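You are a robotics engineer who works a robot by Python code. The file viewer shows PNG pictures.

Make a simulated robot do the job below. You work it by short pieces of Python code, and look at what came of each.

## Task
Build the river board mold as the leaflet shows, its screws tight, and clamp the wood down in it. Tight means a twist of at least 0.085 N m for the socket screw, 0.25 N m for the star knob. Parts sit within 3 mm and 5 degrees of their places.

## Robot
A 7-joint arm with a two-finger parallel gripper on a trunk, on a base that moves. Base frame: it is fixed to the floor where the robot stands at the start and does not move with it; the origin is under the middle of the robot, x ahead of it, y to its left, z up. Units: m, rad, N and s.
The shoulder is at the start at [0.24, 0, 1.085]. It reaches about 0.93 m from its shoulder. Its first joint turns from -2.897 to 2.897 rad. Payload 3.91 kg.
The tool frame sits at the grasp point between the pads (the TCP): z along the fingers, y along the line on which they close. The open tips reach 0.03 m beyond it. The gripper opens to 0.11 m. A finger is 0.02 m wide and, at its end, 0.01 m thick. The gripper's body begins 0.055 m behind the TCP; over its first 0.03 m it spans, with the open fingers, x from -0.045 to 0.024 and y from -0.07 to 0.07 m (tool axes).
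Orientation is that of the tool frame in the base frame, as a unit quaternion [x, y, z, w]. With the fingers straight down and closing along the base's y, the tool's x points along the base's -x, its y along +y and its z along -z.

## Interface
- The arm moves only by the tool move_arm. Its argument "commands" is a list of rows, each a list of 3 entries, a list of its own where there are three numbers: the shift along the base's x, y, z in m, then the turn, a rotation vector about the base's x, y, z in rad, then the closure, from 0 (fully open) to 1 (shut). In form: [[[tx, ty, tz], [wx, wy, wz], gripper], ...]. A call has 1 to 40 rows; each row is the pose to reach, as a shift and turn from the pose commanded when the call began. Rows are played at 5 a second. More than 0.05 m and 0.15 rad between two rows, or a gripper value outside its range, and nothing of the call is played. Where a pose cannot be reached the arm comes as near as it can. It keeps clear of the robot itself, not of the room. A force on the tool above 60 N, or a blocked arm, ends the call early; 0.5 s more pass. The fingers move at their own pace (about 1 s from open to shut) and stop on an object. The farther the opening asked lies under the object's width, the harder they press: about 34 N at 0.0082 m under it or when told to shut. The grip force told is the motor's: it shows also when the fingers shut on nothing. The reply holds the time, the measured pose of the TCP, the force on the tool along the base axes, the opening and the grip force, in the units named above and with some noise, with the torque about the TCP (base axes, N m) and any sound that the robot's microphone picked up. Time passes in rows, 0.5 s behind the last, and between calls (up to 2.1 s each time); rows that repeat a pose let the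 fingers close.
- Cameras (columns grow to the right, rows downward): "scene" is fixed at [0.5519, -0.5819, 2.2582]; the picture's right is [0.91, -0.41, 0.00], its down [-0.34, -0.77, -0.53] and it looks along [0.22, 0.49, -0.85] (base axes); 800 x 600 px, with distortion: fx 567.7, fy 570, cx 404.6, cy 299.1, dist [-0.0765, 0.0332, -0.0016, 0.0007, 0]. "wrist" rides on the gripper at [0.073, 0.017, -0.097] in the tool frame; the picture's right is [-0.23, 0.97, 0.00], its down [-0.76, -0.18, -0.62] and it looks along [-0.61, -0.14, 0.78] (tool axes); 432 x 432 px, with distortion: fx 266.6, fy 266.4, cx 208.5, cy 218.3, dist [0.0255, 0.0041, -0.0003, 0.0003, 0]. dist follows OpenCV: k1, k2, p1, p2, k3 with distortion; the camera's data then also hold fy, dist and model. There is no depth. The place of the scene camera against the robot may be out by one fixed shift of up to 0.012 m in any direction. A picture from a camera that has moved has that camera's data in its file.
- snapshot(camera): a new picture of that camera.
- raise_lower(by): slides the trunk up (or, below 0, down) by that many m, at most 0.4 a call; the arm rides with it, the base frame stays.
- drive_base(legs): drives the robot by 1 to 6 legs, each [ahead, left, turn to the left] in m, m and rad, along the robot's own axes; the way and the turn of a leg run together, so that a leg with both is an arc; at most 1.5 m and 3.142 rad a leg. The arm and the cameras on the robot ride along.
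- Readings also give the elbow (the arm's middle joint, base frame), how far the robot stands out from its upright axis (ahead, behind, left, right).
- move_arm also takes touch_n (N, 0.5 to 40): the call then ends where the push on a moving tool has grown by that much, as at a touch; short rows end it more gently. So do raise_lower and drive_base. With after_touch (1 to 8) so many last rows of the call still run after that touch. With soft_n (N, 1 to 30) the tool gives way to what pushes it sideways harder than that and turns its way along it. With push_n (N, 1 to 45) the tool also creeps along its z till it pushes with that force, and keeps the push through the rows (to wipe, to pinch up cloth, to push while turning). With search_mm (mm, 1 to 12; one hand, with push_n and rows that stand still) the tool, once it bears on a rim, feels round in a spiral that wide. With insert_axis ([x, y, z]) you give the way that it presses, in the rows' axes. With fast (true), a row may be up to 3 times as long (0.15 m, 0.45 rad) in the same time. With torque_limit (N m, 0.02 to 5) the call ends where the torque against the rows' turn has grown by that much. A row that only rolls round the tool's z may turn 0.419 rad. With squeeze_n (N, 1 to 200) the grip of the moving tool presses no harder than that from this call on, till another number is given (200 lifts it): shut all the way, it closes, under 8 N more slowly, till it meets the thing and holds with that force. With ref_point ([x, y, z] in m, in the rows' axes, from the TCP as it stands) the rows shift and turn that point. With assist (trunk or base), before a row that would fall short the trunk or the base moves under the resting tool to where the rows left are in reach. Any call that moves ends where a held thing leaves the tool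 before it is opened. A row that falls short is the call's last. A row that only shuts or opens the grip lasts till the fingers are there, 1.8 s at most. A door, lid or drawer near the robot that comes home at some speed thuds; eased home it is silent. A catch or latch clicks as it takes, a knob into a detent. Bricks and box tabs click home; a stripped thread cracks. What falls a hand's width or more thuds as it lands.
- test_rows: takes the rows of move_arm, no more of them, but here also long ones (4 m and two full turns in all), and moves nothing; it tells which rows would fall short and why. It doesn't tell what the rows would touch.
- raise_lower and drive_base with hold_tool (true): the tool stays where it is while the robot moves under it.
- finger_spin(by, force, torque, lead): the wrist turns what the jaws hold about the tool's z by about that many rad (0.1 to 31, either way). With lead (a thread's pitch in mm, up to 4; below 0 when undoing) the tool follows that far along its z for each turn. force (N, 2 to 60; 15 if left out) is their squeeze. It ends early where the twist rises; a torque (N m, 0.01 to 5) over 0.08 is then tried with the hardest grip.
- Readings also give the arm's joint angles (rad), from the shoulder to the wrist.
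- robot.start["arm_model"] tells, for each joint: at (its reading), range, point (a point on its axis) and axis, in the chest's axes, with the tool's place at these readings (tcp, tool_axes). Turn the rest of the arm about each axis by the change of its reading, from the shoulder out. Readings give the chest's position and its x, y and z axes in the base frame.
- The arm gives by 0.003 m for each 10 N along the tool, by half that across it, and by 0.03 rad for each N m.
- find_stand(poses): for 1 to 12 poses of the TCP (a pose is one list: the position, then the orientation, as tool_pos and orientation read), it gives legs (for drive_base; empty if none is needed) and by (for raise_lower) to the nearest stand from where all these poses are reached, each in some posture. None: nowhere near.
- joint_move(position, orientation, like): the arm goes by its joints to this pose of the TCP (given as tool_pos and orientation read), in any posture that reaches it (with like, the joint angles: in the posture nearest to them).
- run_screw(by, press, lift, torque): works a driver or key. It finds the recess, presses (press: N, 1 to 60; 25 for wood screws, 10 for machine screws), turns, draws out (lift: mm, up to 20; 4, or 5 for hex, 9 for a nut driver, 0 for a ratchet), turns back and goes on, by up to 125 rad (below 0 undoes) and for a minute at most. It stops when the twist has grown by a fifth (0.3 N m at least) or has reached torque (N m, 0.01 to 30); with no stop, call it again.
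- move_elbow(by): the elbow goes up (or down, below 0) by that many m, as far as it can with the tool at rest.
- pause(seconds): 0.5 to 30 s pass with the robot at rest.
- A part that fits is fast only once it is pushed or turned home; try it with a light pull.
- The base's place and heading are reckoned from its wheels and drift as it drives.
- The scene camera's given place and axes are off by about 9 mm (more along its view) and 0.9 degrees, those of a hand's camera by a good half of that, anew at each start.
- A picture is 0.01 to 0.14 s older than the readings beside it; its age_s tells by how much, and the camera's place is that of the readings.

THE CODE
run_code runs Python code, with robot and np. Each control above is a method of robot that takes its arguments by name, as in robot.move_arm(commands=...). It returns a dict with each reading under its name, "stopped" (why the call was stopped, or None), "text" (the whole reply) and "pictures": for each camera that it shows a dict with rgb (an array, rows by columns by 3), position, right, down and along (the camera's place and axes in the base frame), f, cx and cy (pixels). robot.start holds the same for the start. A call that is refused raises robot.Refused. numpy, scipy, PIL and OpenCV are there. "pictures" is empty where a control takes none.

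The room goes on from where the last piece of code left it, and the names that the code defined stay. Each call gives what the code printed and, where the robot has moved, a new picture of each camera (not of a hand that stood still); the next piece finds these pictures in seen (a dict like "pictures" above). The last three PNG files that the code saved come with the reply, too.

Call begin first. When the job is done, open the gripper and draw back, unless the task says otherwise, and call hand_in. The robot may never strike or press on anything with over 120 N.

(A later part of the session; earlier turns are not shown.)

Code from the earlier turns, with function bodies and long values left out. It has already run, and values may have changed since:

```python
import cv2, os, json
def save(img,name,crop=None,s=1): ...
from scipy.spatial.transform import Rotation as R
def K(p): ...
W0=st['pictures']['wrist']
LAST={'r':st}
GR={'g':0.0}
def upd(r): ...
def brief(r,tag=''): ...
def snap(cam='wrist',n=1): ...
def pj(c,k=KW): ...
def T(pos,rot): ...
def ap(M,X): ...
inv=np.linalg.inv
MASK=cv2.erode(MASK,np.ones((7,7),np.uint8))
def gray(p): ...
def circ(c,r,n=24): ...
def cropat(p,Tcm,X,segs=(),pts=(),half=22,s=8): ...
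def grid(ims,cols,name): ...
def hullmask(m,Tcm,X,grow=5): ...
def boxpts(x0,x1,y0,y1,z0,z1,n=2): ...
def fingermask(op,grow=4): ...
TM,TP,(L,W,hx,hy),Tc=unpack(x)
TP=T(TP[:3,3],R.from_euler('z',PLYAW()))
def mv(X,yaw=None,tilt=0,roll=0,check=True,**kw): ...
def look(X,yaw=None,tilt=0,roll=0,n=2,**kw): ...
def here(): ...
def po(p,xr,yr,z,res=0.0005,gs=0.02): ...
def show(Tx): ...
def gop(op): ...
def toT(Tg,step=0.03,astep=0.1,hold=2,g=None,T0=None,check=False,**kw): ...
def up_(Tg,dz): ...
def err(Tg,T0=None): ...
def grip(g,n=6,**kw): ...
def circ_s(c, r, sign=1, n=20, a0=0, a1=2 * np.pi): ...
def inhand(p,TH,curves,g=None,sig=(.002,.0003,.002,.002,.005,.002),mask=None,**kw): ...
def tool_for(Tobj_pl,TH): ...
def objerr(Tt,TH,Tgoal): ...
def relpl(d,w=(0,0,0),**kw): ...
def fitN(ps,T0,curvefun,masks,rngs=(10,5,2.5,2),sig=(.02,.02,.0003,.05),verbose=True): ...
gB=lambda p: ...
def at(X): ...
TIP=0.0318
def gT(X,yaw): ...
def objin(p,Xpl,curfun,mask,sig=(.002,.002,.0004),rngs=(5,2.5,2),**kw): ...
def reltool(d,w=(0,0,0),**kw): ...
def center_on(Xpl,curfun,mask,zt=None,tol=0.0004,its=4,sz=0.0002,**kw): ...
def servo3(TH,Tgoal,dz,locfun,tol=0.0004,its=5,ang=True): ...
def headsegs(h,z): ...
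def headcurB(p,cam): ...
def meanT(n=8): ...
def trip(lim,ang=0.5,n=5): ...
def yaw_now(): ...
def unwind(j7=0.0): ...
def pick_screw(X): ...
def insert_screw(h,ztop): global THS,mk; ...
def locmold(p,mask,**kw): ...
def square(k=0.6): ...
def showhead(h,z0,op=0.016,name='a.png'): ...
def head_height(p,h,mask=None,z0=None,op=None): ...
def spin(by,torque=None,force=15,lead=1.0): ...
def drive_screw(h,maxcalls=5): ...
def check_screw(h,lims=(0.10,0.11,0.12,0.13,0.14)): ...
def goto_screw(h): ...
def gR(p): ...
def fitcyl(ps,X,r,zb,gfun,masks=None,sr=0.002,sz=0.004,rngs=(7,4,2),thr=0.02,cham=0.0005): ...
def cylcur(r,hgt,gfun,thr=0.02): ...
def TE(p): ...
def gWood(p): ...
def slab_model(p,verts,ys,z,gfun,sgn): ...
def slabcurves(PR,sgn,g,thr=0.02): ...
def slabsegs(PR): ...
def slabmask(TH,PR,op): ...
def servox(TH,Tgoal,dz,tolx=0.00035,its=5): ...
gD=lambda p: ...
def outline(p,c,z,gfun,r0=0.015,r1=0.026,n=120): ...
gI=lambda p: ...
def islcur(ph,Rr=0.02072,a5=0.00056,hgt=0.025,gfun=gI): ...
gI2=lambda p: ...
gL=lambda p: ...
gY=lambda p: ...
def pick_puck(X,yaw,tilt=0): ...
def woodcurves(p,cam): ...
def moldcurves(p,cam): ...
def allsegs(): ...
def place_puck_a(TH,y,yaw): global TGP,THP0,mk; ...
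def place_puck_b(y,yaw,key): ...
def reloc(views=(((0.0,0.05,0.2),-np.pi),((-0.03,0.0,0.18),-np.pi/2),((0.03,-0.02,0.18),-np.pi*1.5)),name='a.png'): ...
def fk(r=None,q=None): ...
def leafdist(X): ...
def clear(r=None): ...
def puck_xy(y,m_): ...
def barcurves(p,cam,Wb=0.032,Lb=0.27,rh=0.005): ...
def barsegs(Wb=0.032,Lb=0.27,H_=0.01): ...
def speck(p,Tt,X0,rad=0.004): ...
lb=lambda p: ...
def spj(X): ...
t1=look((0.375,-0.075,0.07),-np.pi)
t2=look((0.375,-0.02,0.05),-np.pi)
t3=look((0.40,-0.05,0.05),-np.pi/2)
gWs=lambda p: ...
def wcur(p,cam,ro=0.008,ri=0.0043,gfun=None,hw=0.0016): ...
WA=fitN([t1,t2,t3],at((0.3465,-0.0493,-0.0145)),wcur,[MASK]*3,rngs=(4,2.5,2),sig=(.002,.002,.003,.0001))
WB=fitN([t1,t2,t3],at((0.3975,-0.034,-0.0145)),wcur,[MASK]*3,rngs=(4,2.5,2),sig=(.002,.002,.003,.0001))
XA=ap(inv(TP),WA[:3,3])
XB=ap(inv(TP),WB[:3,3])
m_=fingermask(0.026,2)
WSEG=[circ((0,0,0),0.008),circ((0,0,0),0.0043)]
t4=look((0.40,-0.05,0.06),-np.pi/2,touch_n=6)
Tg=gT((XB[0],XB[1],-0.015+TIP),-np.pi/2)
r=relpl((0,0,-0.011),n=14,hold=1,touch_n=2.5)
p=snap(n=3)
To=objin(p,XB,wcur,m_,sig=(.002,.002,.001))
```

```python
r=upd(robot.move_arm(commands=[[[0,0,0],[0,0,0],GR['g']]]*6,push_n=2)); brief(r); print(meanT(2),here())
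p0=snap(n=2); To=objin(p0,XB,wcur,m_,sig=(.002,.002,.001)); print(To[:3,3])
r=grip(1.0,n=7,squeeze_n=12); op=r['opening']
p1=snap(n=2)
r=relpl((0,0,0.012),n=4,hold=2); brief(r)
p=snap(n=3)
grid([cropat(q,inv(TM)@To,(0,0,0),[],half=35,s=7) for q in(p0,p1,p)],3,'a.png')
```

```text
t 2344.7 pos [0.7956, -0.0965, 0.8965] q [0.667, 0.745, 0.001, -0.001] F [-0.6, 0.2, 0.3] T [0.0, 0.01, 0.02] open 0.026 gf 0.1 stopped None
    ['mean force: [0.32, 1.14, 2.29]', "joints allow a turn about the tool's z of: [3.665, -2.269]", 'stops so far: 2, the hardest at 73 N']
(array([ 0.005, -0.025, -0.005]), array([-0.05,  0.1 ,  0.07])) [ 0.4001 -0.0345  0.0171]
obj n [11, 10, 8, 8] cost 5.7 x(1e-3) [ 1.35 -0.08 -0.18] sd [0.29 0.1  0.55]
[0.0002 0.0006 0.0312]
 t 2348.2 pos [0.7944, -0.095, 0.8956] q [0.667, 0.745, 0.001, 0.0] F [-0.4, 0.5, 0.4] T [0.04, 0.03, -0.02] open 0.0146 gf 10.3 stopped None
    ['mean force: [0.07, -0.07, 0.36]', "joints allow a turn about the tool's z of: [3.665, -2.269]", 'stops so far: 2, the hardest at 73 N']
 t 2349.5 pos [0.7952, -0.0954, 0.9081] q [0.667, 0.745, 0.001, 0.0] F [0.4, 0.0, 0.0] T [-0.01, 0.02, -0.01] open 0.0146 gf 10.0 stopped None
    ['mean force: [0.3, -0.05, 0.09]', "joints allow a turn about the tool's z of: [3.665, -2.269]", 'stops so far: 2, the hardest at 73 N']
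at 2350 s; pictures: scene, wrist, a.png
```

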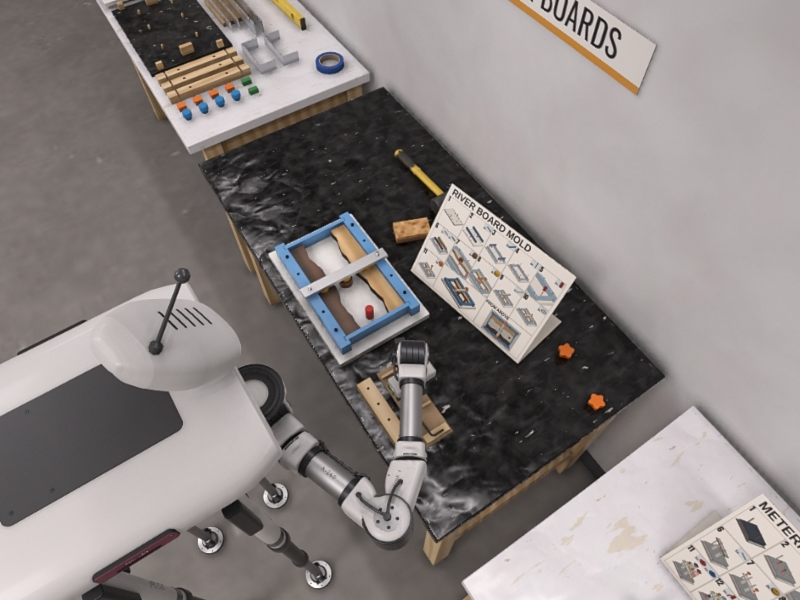

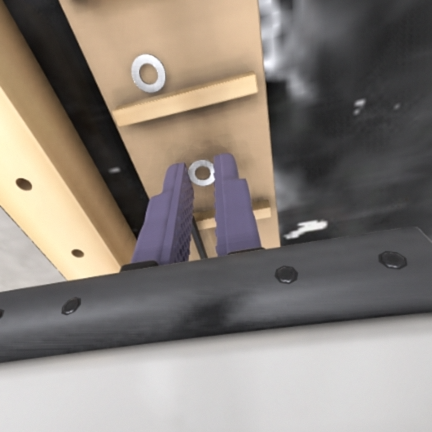

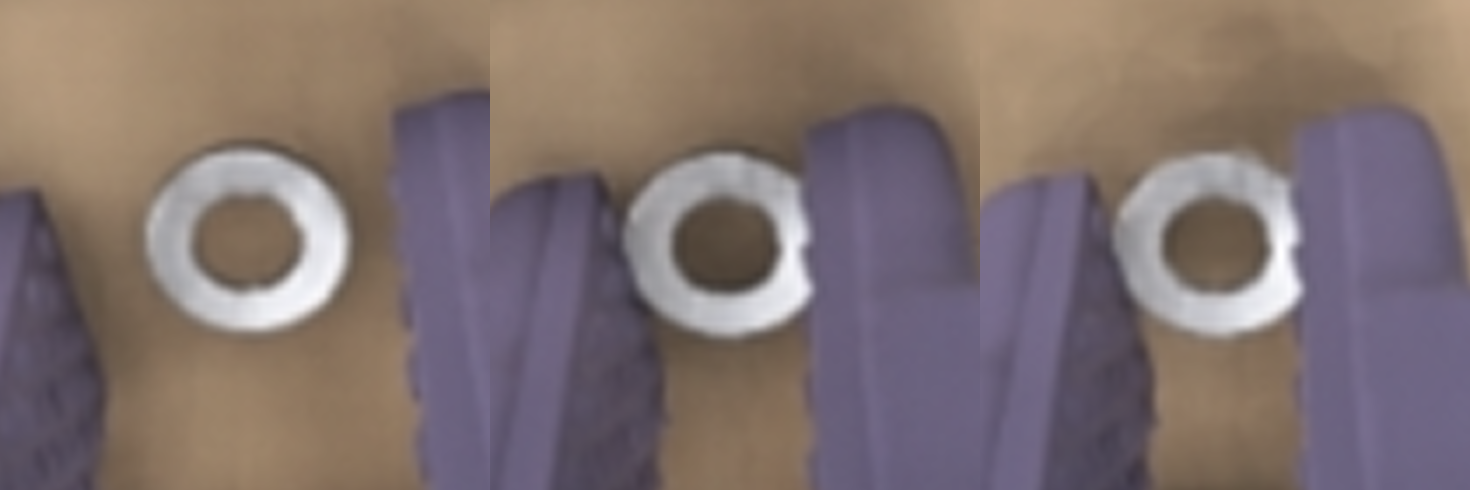

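```python
def washer_inhand(p,To):
    TH0=To.copy(); TH0[:3,3]=(To[0,3],0,TIP-0.0016); cam=ap(inv(TH0),TM[:3,3])
    m=np.ones_like(MASK); 
    for s in(-1,1): m=hullmask(m,inv(TM),boxpts(-.01,.01,s*0.0068,s*0.018,0.0,0.032),0)
    cs=wcur(p,cam,gfun=gray)
    TH=inhand(p,TH0,cs,sig=(.001,.001,.0001,.003,.003,.0001),mask=m,rngs=(2,1.5,1.5)); print('washer in hand',(TH[:3,3]*1000).round(2)); return TH
THW=washer_inhand(p,To)
im0=cropat(p,inv(TM)@THW,(0,0,0),WSEG,half=25,s=10)
relpl((0,0,0.03),n=2,hold=0)
mv((0.36,-0.02,0.14),-np.pi/2)
mv((0.1,0.06,0.15),-np.pi/2)
mk=fingermask(0.016,3); mk=hullmask(mk,inv(TM)@THW,circ((0,0,0),0.008),3)
v1=look((0.0,0.11,0.125),-np.pi/2,n=3)
v2=look((0.0,0.11,0.125),-np.pi,n=3)
for q in(v1,v2): q['Tt']=TP@locmold(q,mk); q['useTt']=True
SSG=lambda y,z=0.067:[circ((0,y,z),0.003),circ((0,y,z-0.001),0.004)]
grid([im0]+[cropat(q,inv(q['Tt']@TM)@TP,(0,0.11,0.067),SSG(0.11),half=25,s=10) for q in(v1,v2)],3,'a.png')
grid([cropat(q,inv(q['Tt']@TM)@TP,(0,0.11,0.067),[],half=25,s=10) for q in(v1,v2)],2,'b.png')
```

```text
inhand n [3, 6, 6, 6] cost 42.3 x(1e-3) [-0.21 -0.35 -0.01 -0.11 -0.48 -0.  ] sd [0.08 0.1  0.1  2.99 2.97 0.1 ]
washer in hand [ 0.43 -0.35 30.21]
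locate n [0, 30, 0, 19, 0, 0, 0, 0, 0, 7, 2, 0, 0, 0, 9, 0, 0, 0, 18, 23] cost 33.7 x(1e-3) [-0.51  0.61 -0.44 -0.62 -1.52 -0.16] sd [0.12 0.09 0.17 0.83 1.02 0.56]
locate n [0, 80, 0, 52, 0, 0, 0, 0, 14, 14, 0, 0, 0, 0, 0, 0, 0, 17, 0, 50, 0] cost 19.9 x(1e-3) [ 0.25  0.1  -0.39 -2.4   2.43  1.22] sd [0.12 0.13 0.13 0.79 1.   0.5 ]
at 2359 s; pictures: scene, wrist, a.png, b.png
```

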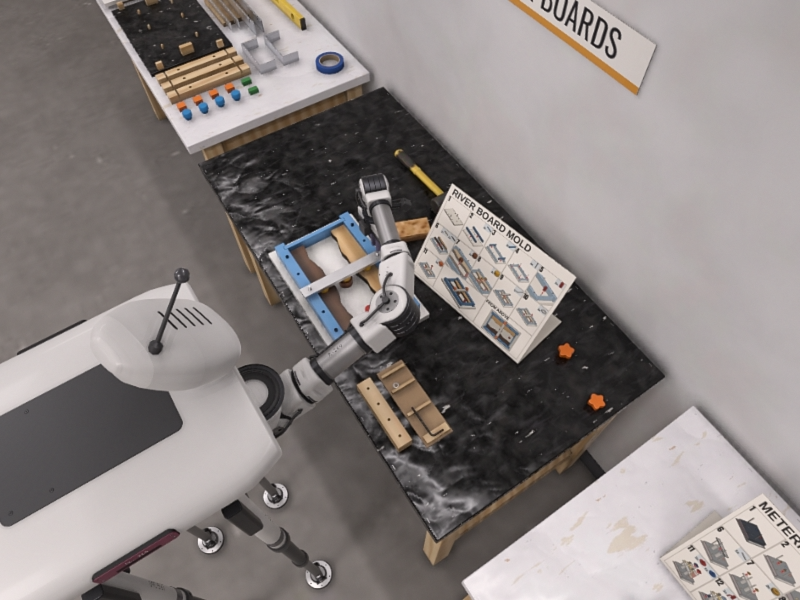

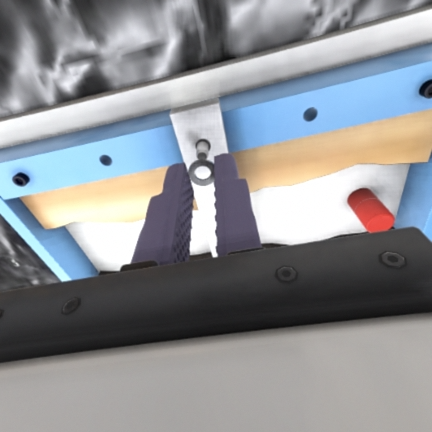

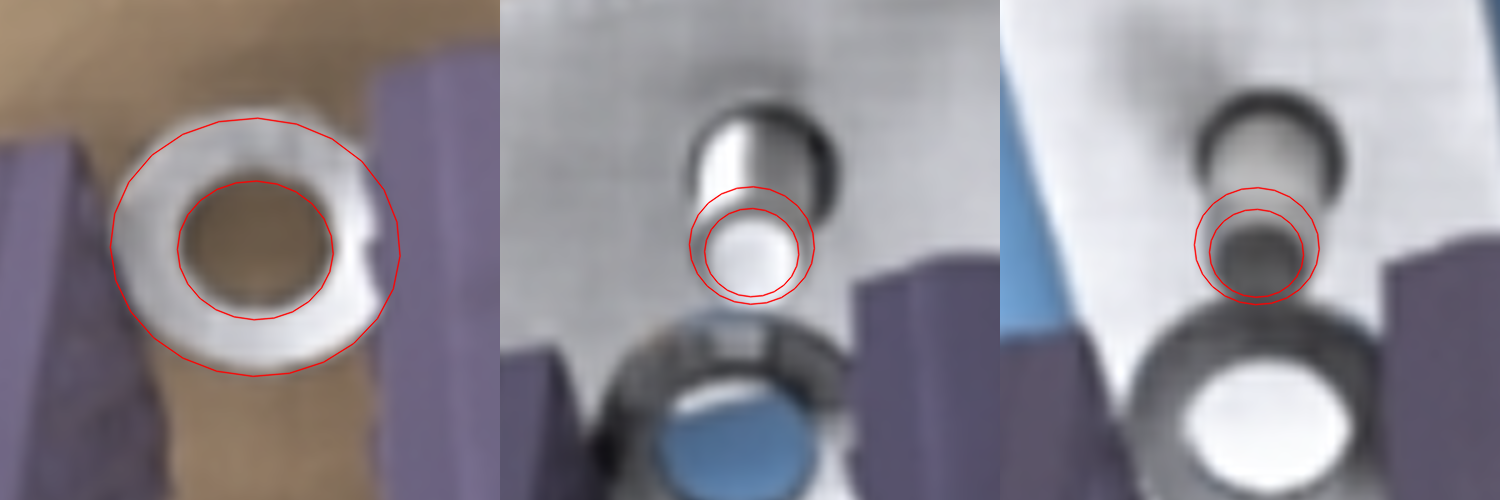

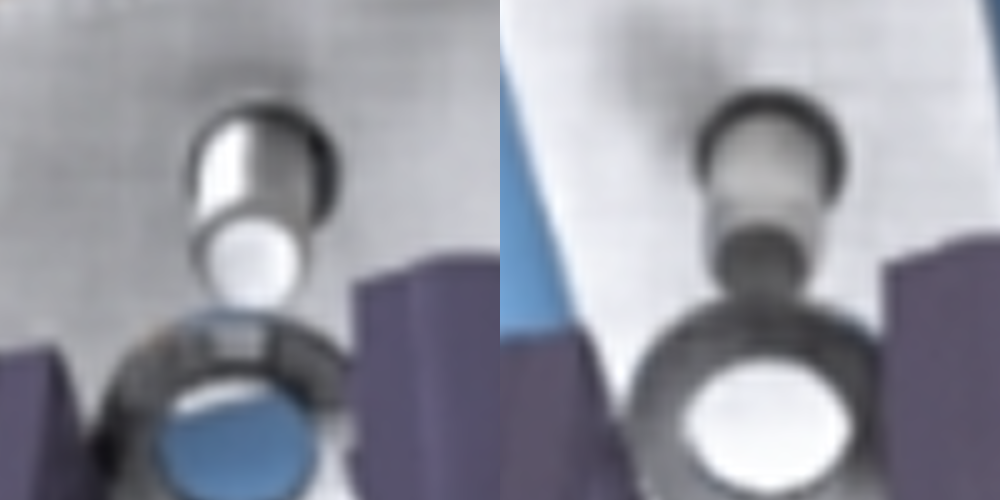

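```python
def px_to_tool(u,v,z):
    n=cv2.undistortPoints(np.array([[[u,v]]],float),K(W0),np.array(W0['dist'],float))[0,0]; d=TM[:3,:3]@np.array([n[0],n[1],1]); return TM[:3,3]+d*(z-TM[2,3])/d[2]
u0,v0=np.round(pj(ap(inv(v2['Tt']@TM)@TP,np.array((0,0.11,0.067))))).astype(int)
Hc=px_to_tool(u0-25+267.5/10-0.5,v0-25+425.5/10-0.5,TIP-0.0008); print(Hc*1000)
THW0=T(Hc,R.identity()); THW0[:3,:3]=(inv(gT((0,0,0),-np.pi))@TP)[:3,:3]
TGW=T((0,0.11,0.069+0.0008),R.identity())
toT(up_(tool_for(TGW,THW0),0.004),step=0.01,hold=2,touch_n=3)
lb=lambda p:locmold(p,mk,rngs=(5,3,2),verbose=False)
p,Tn=servo3(THW0,TGW,0.003,lb,tol=0.00035,its=6,ang=False)
Tc=inv(TP@Tn@TM)@TP
grid([cropat(p,Tc,(0,0.11,0.069),sg,half=25,s=10) for sg in([],SSG(0.11,0.069))],2,'a.png')
```

```text
[ 0.9617 -0.1154 31.    ]
  obj-goal mm [ 0.06 -0.17  1.47] deg [ 0.13 -0.05 -0.26]
at 2361 s; pictures: scene, wrist, a.png
```

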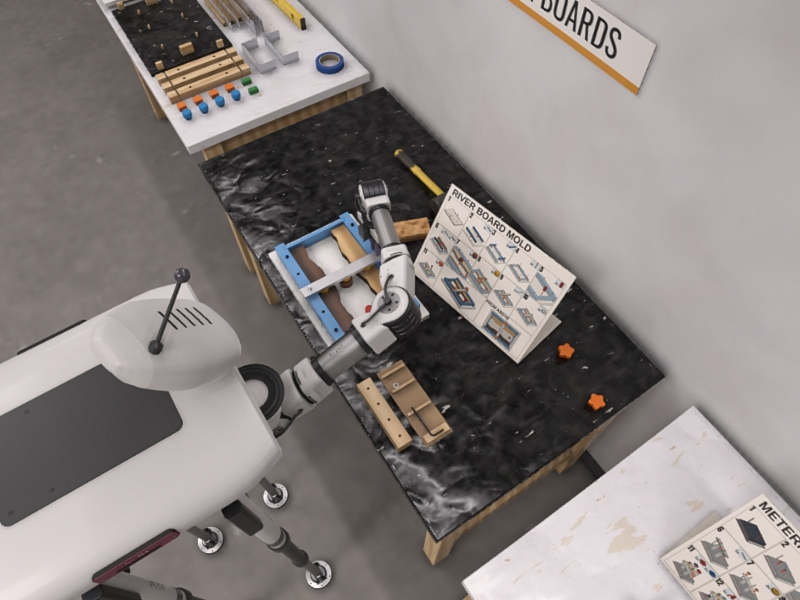

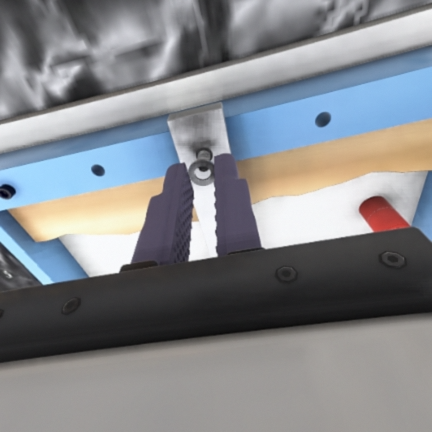

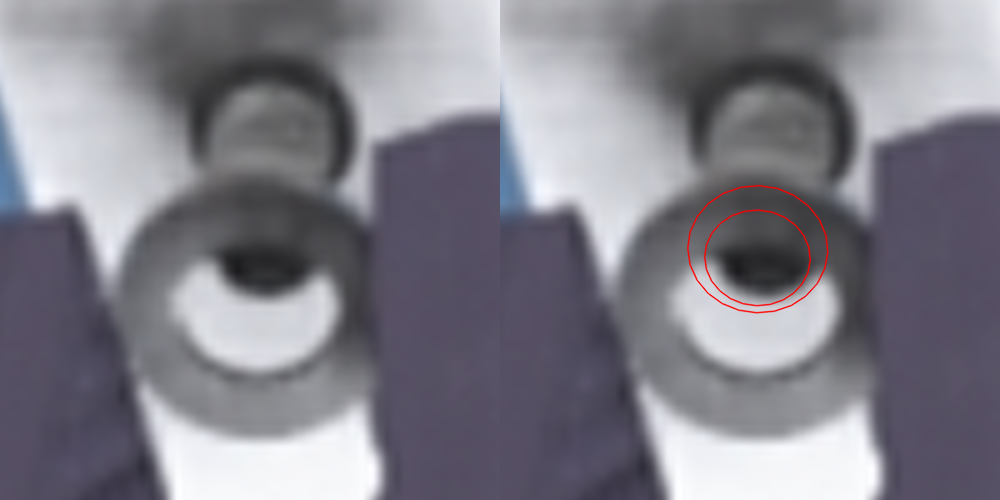

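```python
r=relpl((0.0003,0,-0.009),n=12,hold=1,touch_n=2); brief(r)
p=snap(n=3); Tn=lb(p); objerr(Tn,THW0,TGW)
Tc=inv(TP@Tn@TM)@TP
grid([cropat(p,Tc,(0,0.11,0.064),sg,half=25,s=10) for sg in([],SSG(0.11,0.069))],2,'a.png')
```

```text
t 2364.0 pos [0.8929, 0.3168, 0.9764] q [0.998, 0.056, 0.0, 0.0] F [-0.5, -0.3, -0.8] T [-0.03, 0.04, 0.0] open 0.0146 gf 10.4 stopped stopped in row 13: the force on the tool changed by as much as was asked; the commanded pose now lies on the row's line, as far along as the tool got
    ["joints allow a turn about the tool's z of: [1.745, -4.189]", 'stops so far: 2, the hardest at 73 N', "stopped in row 13: the force on the tool changed by as much as was asked; the commanded pose now lies on the row's line, as far along as the tool got"]
  obj-goal mm [ 0.28  0.22 -3.01] deg [ 0.14 -0.05 -0.24]
at 2364 s; pictures: scene, wrist, a.png
```

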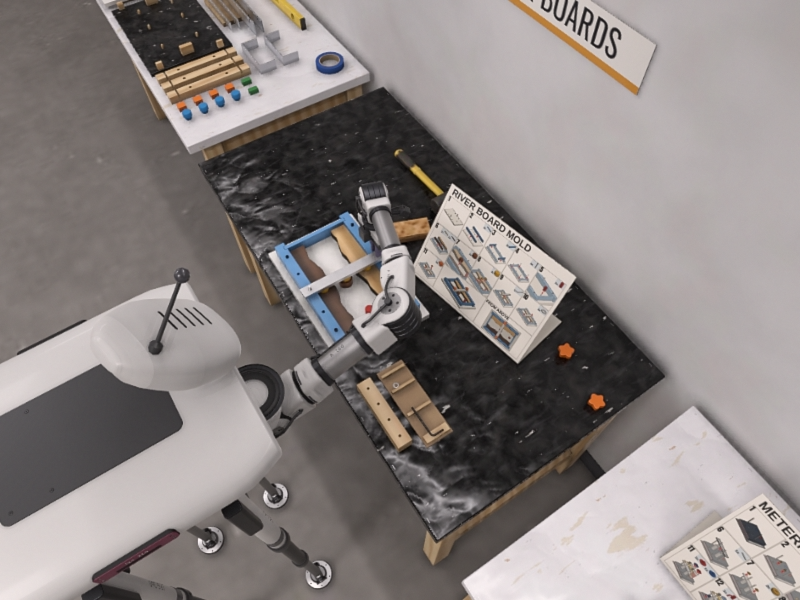

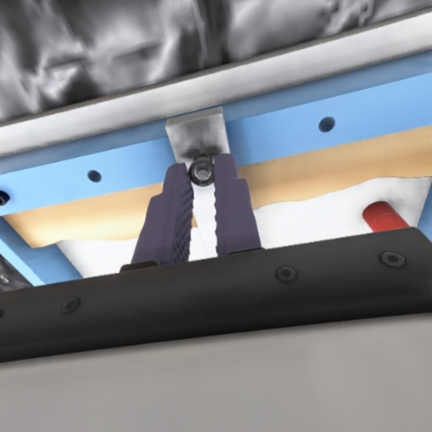

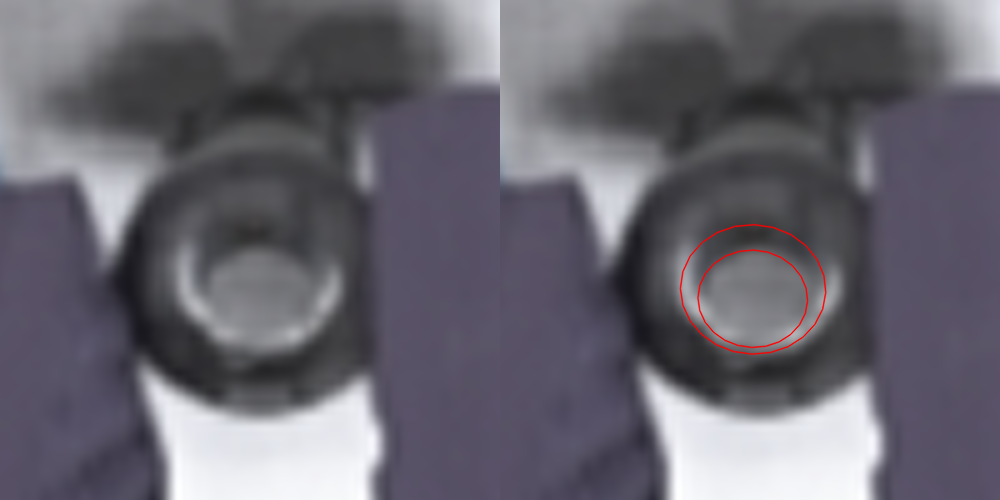

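```python
r=relpl((0,0,-0.009),n=9,hold=1,touch_n=3); brief(r)
p=snap(n=3); Tn=lb(p); d,w=objerr(Tn,THW0,TGW); ims=[cropat(p,inv(TM),(0,0,0.03),[],half=25,s=10)]
if not r['stopped']:
    r=relpl((0,0,-0.007),n=8,hold=1,touch_n=3); brief(r)
    p=snap(n=3); Tn=lb(p); d,w=objerr(Tn,THW0,TGW); ims.append(cropat(p,inv(TM),(0,0,0.03),[],half=25,s=10))
grid(ims,len(ims),'a.png')
```

```text
t 2366.1 pos [0.8922, 0.3168, 0.9675] q [0.999, 0.055, -0.001, 0.0] F [-1.1, -0.7, -1.3] T [-0.01, 0.03, -0.03] open 0.0146 gf 9.8 stopped None
    ["joints allow a turn about the tool's z of: [1.745, -4.189]", 'stops so far: 2, the hardest at 73 N']
  obj-goal mm [  0.07   0.04 -11.29] deg [ 0.05  0.   -0.27]
 t 2368.1 pos [0.8922, 0.316, 0.9634] q [0.999, 0.055, -0.001, 0.0] F [-0.7, 0.4, -0.1] T [0.03, 0.03, 0.0] open 0.0146 gf 9.7 stopped stopped in row 7: the force on the tool changed by as much as was asked; the commanded pose now lies on the row's line, as far along as the tool got
    ["joints allow a turn about the tool's z of: [1.745, -4.189]", 'stops so far: 2, the hardest at 73 N', "stopped in row 7: the force on the tool changed by as much as was asked; the commanded pose now lies on the row's line, as far along as the tool got"]
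  obj-goal mm [  0.21   0.08 -15.41] deg [ 0.02 -0.   -0.27]
at 2368 s; pictures: scene, wrist, a.png
```

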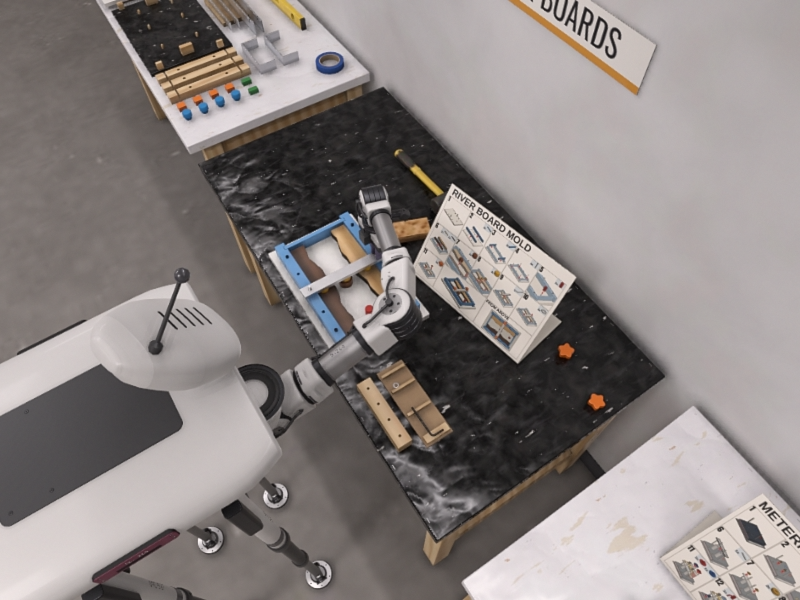

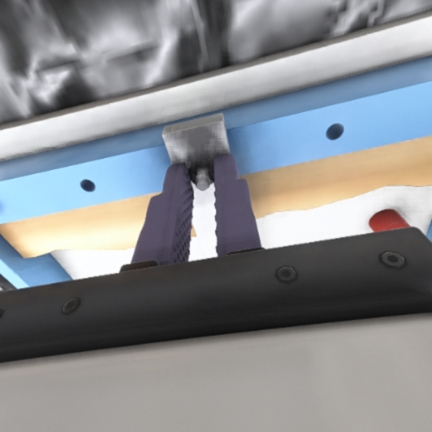

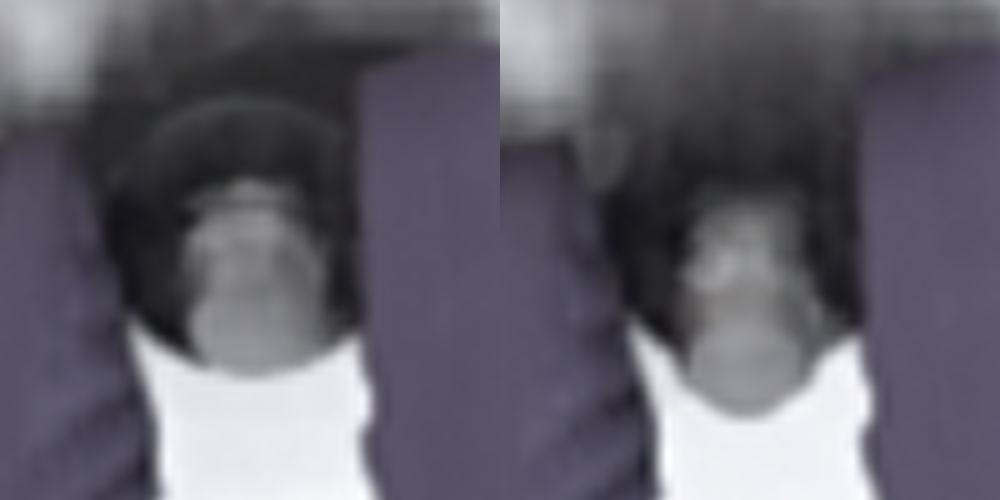

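```python
grip(gop(0.026),n=6)
relpl((0,0,0.035),n=4,hold=2)
pw=snap(n=3); im0=cropat(pw,inv(TE(pw)@TM)@TP,(0,0.11,0.058),[],half=30,s=8)
relpl((0,0,0.03),n=2,hold=0)
mv((0.1,0.04,0.15),-np.pi/2)
mv((0.345,-0.049,0.12),-np.pi/2)
Tg=gT((XA[0]-0.003,XA[1],-0.015+TIP),-np.pi/2)
r=toT(up_(Tg,0.035),hold=1)
r=toT(up_(Tg,0.014),hold=2,step=0.012,touch_n=4); err(up_(Tg,0.014)); square(0.7)
m_=fingermask(0.026,2)
p=snap(n=3); To=objin(p,XA,wcur,m_,sig=(.002,.002,.0005)); print(To[:3,3], np.degrees((inv(TP)@TE(p))[:2,2]))
grid([im0,cropat(p,inv(TM)@To,(0,0,0),WSEG,half=60,s=4)],2,'a.png')
```

```text
t 2369.6 pos [0.8921, 0.316, 0.9635] q [0.999, 0.055, 0.0, 0.0] F [0.0, 0.2, -0.3] T [0.02, 0.03, 0.02] open 0.0262 gf 0.0 stopped None
    ['mean force: [-0.05, -0.08, 0.1]', "joints allow a turn about the tool's z of: [1.745, -4.189]", 'stops so far: 2, the hardest at 73 N']
err mm [ 0.03 -1.88  0.8 ] deg [ 0.2   0.18 -0.11]
obj n [10, 9, 8, 8] cost 12.5 x(1e-3) [0.44 0.38 0.23] sd [0.21 0.08 0.43]
[-0.0036  0.0021  0.0446] [-0.1686  0.2048]
at 2381 s; pictures: scene, wrist, a.png
```

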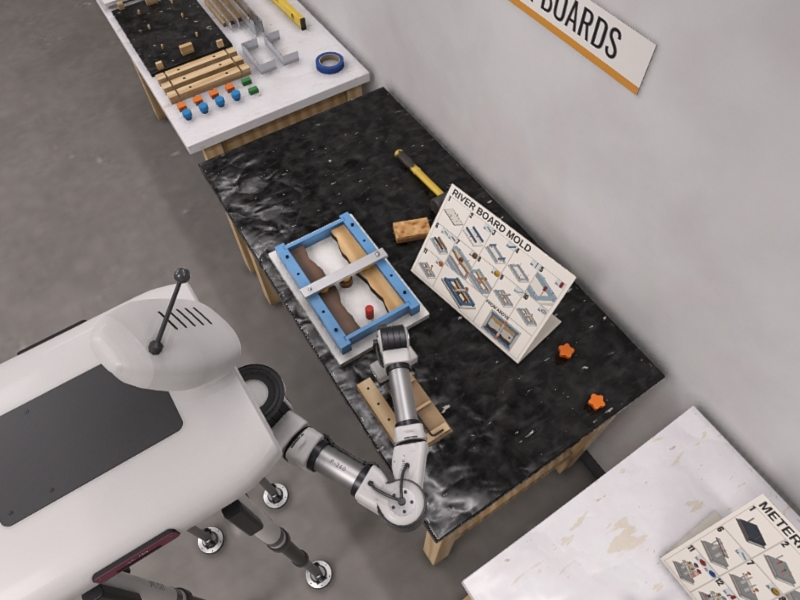

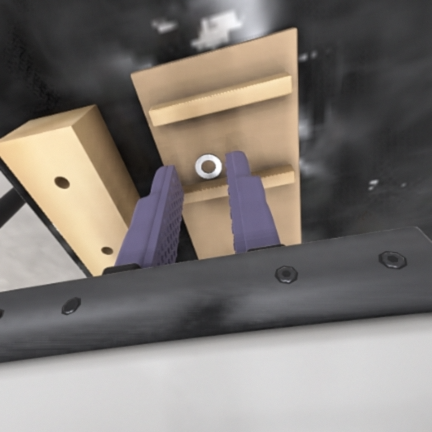

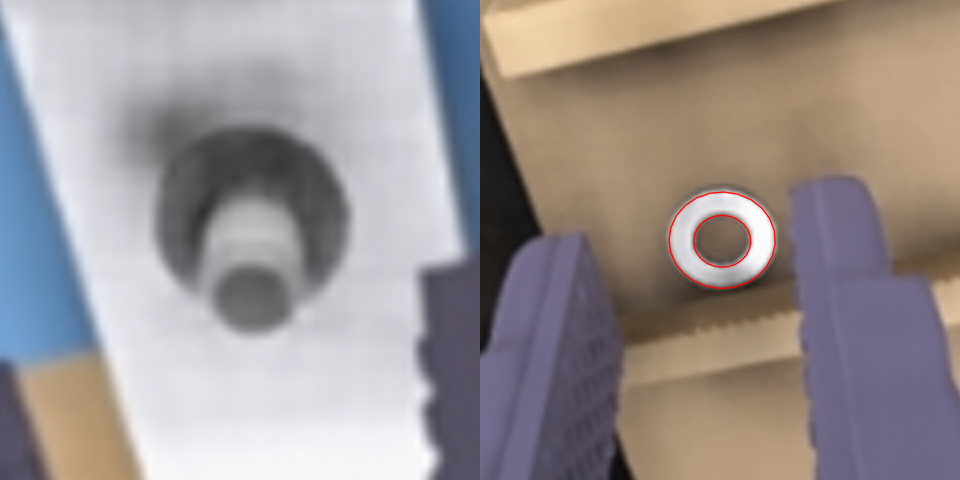

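```python
for i in range(3):
    o=To[:3,3]
    if abs(o[1])<0.0005 and abs(o[0]+0.003)<0.0008: break
    reltool(((o[0]+0.003)*0.8,o[1]*(1 if i==0 else .7),0),hold=2)
    p=snap(n=2); To=objin(p,XA,wcur,m_,sig=(.002,.002,.0005),verbose=False); print(To[:3,3]*1000, np.degrees((inv(TP)@TE(p))[:2,2]))
r=relpl((0,0,-0.010),n=6,hold=1,touch_n=3); print(r['stopped'],here())
if not r['stopped']:
    r=relpl((0,0,-0.008),n=10,hold=1,touch_n=3); brief(r); print(here())
p=snap(n=3); To=objin(p,XA,wcur,m_,sig=(.002,.002,.001)); print(To[:3,3], np.degrees((inv(TP)@TE(p))[:2,2]))
save(cropat(p,inv(TM)@To,(0,0,0),WSEG,half=45,s=8),'a.png')
```

```text
[-2.3871  0.44   44.6207] [-0.1169  0.1426]
None [ 0.3458 -0.0503  0.0204]
 t 2385.4 pos [0.7743, -0.0441, 0.8968] q [0.666, 0.746, 0.002, 0.0] F [0.3, -0.1, -0.3] T [-0.03, 0.01, 0.02] open 0.0262 gf 0.0 stopped stopped in row 8: the force on the tool changed by as much as was asked; the commanded pose now lies on the row's line, as far along as the tool got
    ["joints allow a turn about the tool's z of: [3.491, -2.443]", 'stops so far: 2, the hardest at 73 N', "stopped in row 8: the force on the tool changed by as much as was asked; the commanded pose now lies on the row's line, as far along as the tool got"]
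[ 0.3457 -0.0498  0.0175]
obj n [12, 12, 8, 8] cost 22.0 x(1e-3) [ 1.32 -0.49  0.71] sd [0.31 0.1  0.57]
[-0.0023 -0.0003  0.0304] [-0.1284  0.1273]
at 2385 s; pictures: scene, wrist, a.png
```

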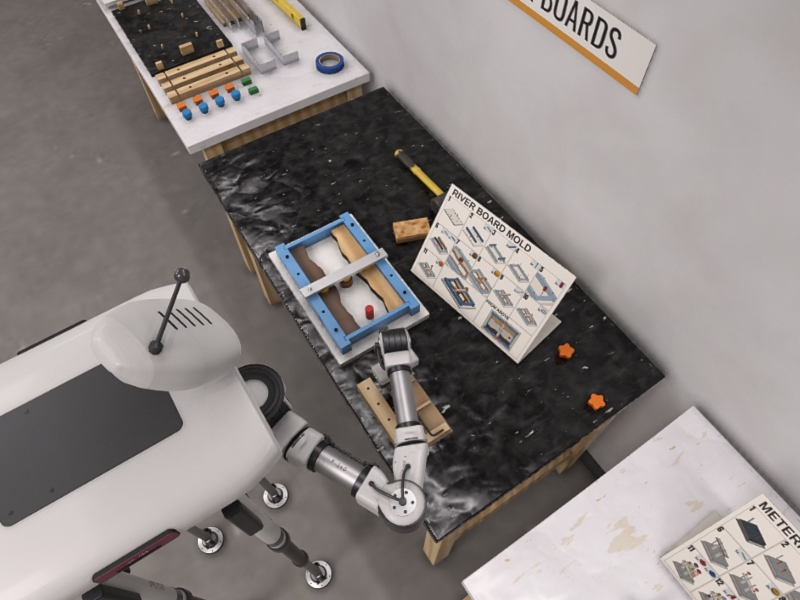

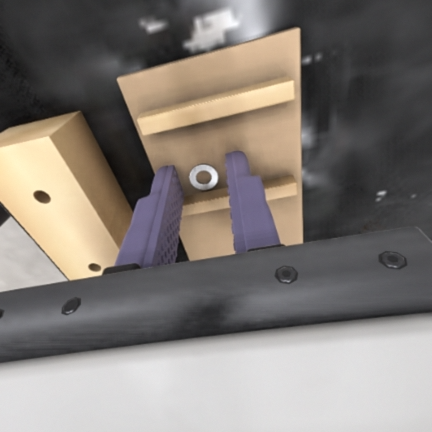

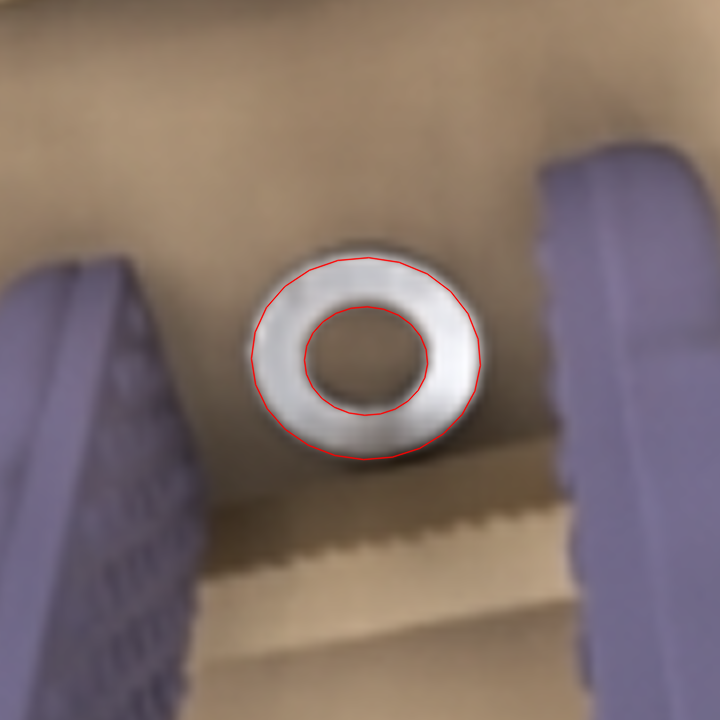

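```python
r=upd(robot.move_arm(commands=[[[0,0,0],[0,0,0],GR['g']]]*6,push_n=2)); print(r['mean force'],here())
p0=snap(n=2); To=objin(p0,XA,wcur,m_,sig=(.002,.002,.001)); print(To[:3,3])
r=grip(1.0,n=7,squeeze_n=12); op=r['opening']
p1=snap(n=2)
r=relpl((-0.001,0,0.014),n=4,hold=2,touch_n=4); brief(r)
p=snap(n=3)
grid([cropat(q,inv(TM)@To,(0,0,0),[],half=35,s=7) for q in(p0,p1,p)],3,'a.png')
THW=washer_inhand(p,To)
```

```text
[-0.06, -0.13, 2.1] [ 0.3457 -0.0498  0.0174]
obj n [11, 12, 8, 8] cost 19.7 x(1e-3) [ 1.44 -0.5   0.47] sd [0.31 0.1  0.57]
[-0.0024 -0.0003  0.0305]
 t 2389.3 pos [0.7758, -0.044, 0.8957] q [0.664, 0.748, 0.0, 0.0] F [-0.7, -0.7, 3.4] T [-0.02, 0.02, 0.0] open 0.0147 gf 9.9 stopped None
    ['mean force: [-0.45, -0.6, 2.91]', "joints allow a turn about the tool's z of: [3.316, -2.443]", 'stops so far: 2, the hardest at 73 N']
 t 2390.7 pos [0.7751, -0.0426, 0.9086] q [0.664, 0.748, 0.0, 0.0] F [0.0, -0.2, -0.3] T [-0.01, 0.03, -0.02] open 0.0147 gf 10.1 stopped None
    ['mean force: [-0.19, 0.16, -0.02]', "joints allow a turn about the tool's z of: [3.491, -2.443]", 'stops so far: 2, the hardest at 73 N']
inhand n [4, 5, 6, 6] cost 34.5 x(1e-3) [ 0.34 -0.26 -0.02 -0.28  0.1   0.  ] sd [0.08 0.09 0.1  2.99 2.97 0.1 ]
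washer in hand [-2.72 -0.26 30.22]
at 2391 s; pictures: scene, wrist, a.png
```

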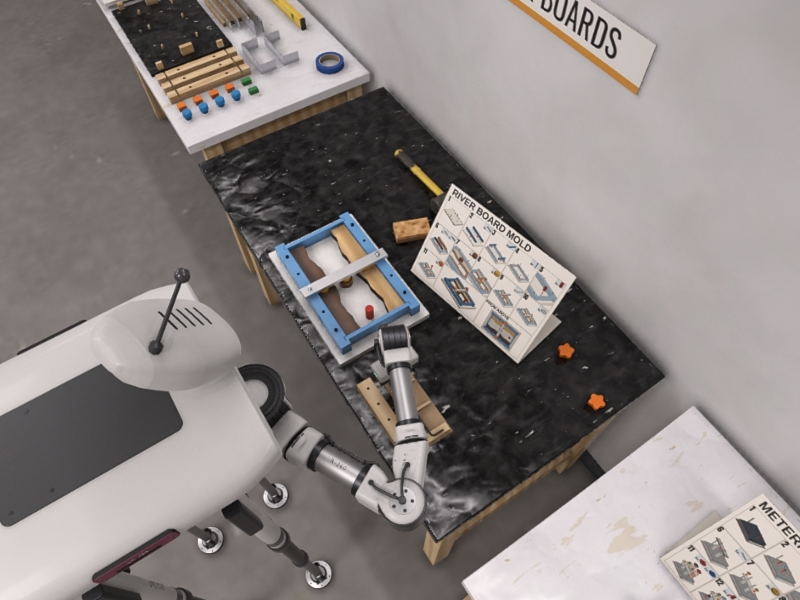

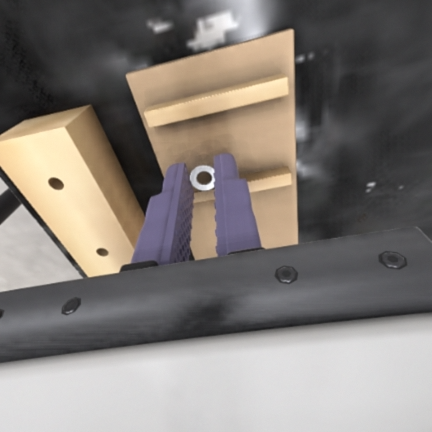

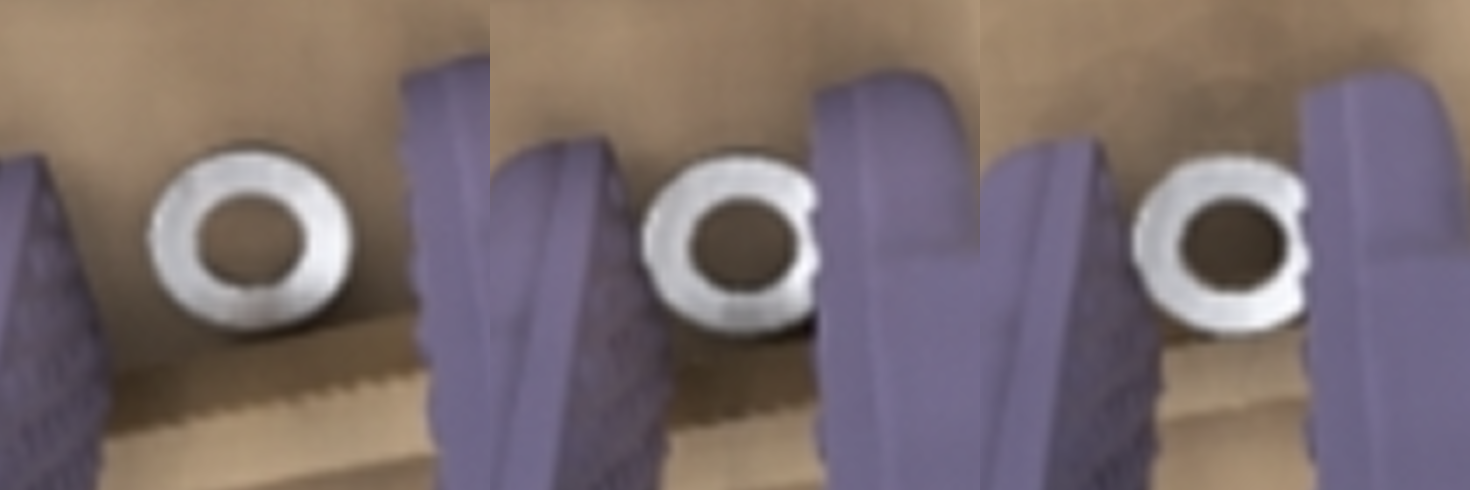

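```python
relpl((0,0,0.04),n=2,hold=0)
mv((0.33,-0.05,0.14),-np.pi/2)
mv((0.08,-0.09,0.14),-np.pi/4)
mk=fingermask(0.016,3); mk=hullmask(mk,inv(TM)@THW,circ((0,0,0),0.008),3)
v2=look((0.0,-0.11,0.125),0.0,n=3)
v2['Tt']=TP@locmold(v2,mk); v2['useTt']=True
Hc=np.array([THW[0,3]+0.00053,THW[1,3]+0.00023,TIP-0.0008])
im0=cropat(v2,inv(TM),Hc,[circ(Hc,0.0045)],pts=[Hc],half=25,s=10); im1=cropat(v2,inv(v2['Tt']@TM)@TP,(0,-0.11,0.069),SSG(-0.11,0.069),half=25,s=10)
THW0=T(Hc,R.identity()); THW0[:3,:3]=(inv(gT((0,0,0),0.0))@TP)[:3,:3]
TGW=T((0,-0.11,0.069+0.0008),R.identity())
toT(up_(tool_for(TGW,THW0),0.004),step=0.01,hold=2,touch_n=3)
p,Tn=servo3(THW0,TGW,0.003,lb,tol=0.00035,its=6,ang=False)
Tc=inv(TP@Tn@TM)@TP
grid([im0,im1]+[cropat(p,Tc,(0,-0.11,0.069),sg,half=25,s=10) for sg in([],SSG(-0.11,0.069))],2,'a.png')
```

```text
locate n [33, 0, 0, 0, 0, 0, 0, 0, 0, 0, 53, 0, 0, 0, 0, 14, 14, 0, 17, 0, 53] cost 11.9 x(1e-3) [ 0.42 -0.21 -0.34 -1.2   1.17 -0.49] sd [0.11 0.13 0.13 0.78 1.   0.5 ]
  obj-goal mm [ 0.14 -0.53  1.73] deg [-0.2   0.25 -0.21]
  obj-goal mm [ 0.13 -0.58 -0.3 ] deg [-0.2   0.25 -0.18]
  obj-goal mm [ 0.06 -0.57 -0.14] deg [-0.19  0.26 -0.19]
  obj-goal mm [ 0.61  0.27 -0.11] deg [-0.19  0.26 -0.18]
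  obj-goal mm [-0.45  0.16  0.76] deg [-0.22  0.27 -0.18]
  obj-goal mm [0.02 0.23 0.21] deg [-0.23  0.26 -0.18]
at 2402 s; pictures: scene, wrist, a.png
```

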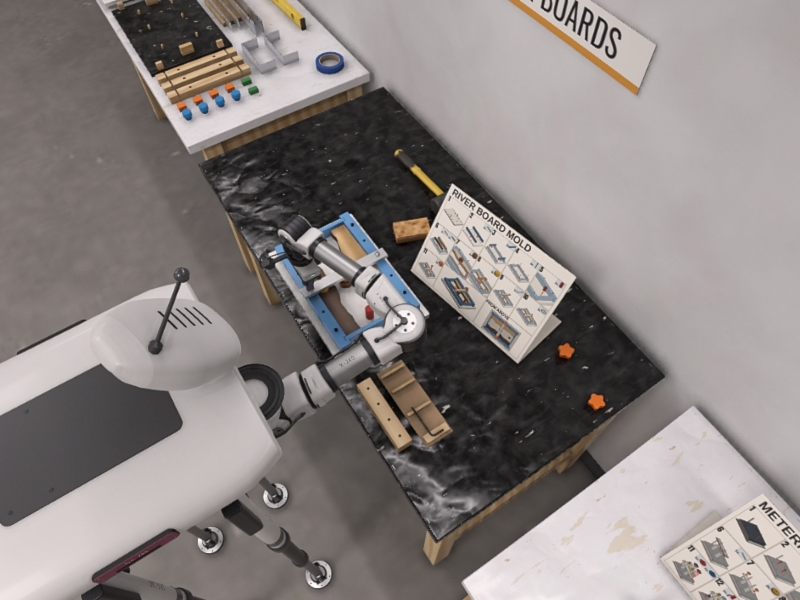

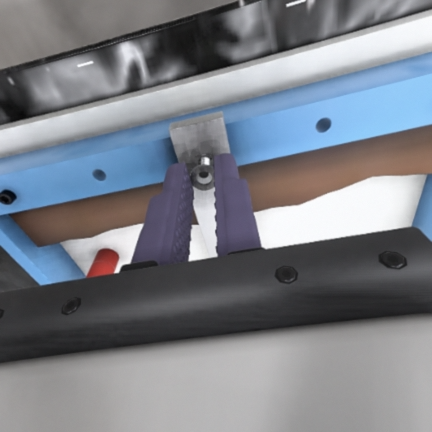

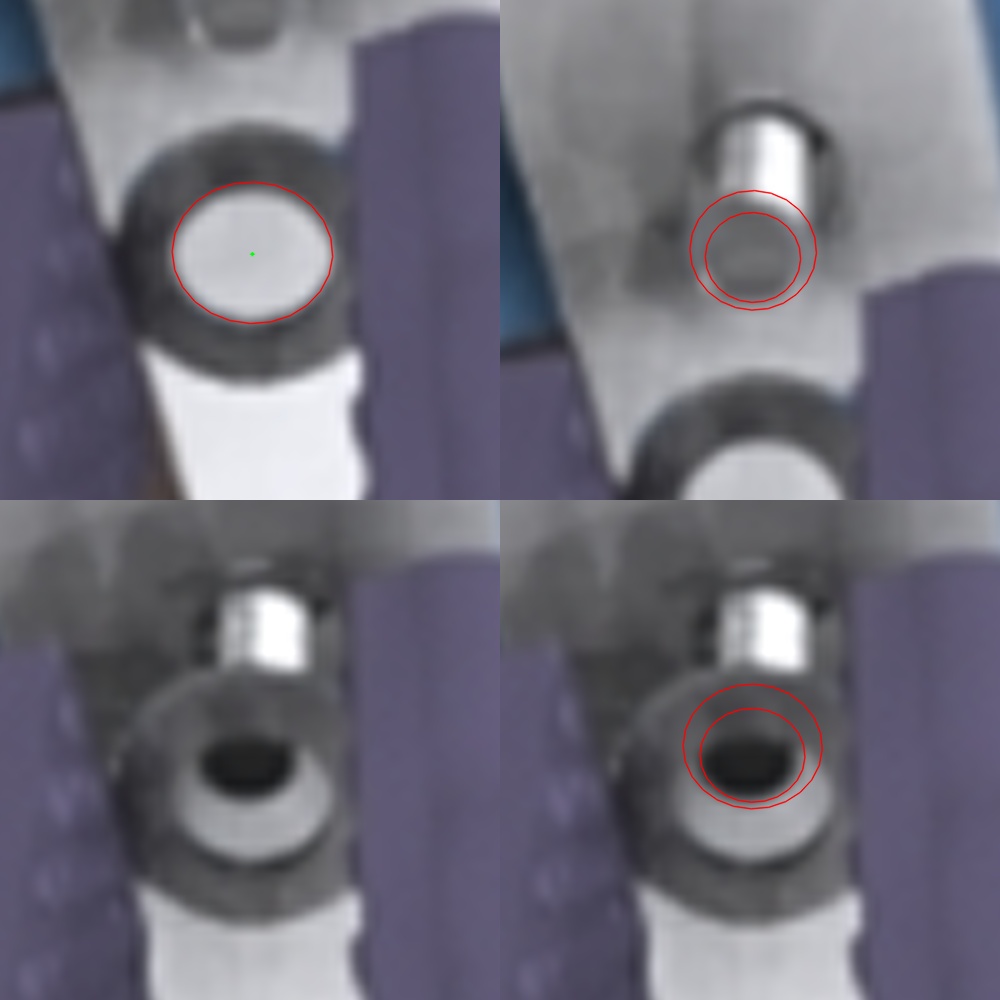

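```python
ims=[]
r=relpl((0.0002,0,-0.008),n=10,hold=1,touch_n=3); print(r['stopped'],r['contact_force'])
p=snap(n=3); Tn=lb(p); d,w=objerr(Tn,THW0,TGW); ims.append(cropat(p,inv(TM),Hc,[],half=25,s=10))
if not r['stopped']:
    r=relpl((0,0,-0.008),n=8,hold=1,touch_n=3); print(r['stopped'],r['contact_force'])
    p=snap(n=3); Tn=lb(p); d,w=objerr(Tn,THW0,TGW); ims.append(cropat(p,inv(TM),Hc,[],half=25,s=10))
grid(ims,len(ims),'a.png')
```

```text
None [-0.7, -0.1, -0.4]
  obj-goal mm [-0.06  0.21 -5.06] deg [-0.21  0.27 -0.19]
None [-0.2, -0.5, 0.2]
  obj-goal mm [ -0.01   0.06 -12.75] deg [-0.18  0.29 -0.17]
at 2407 s; pictures: scene, wrist, a.png
```

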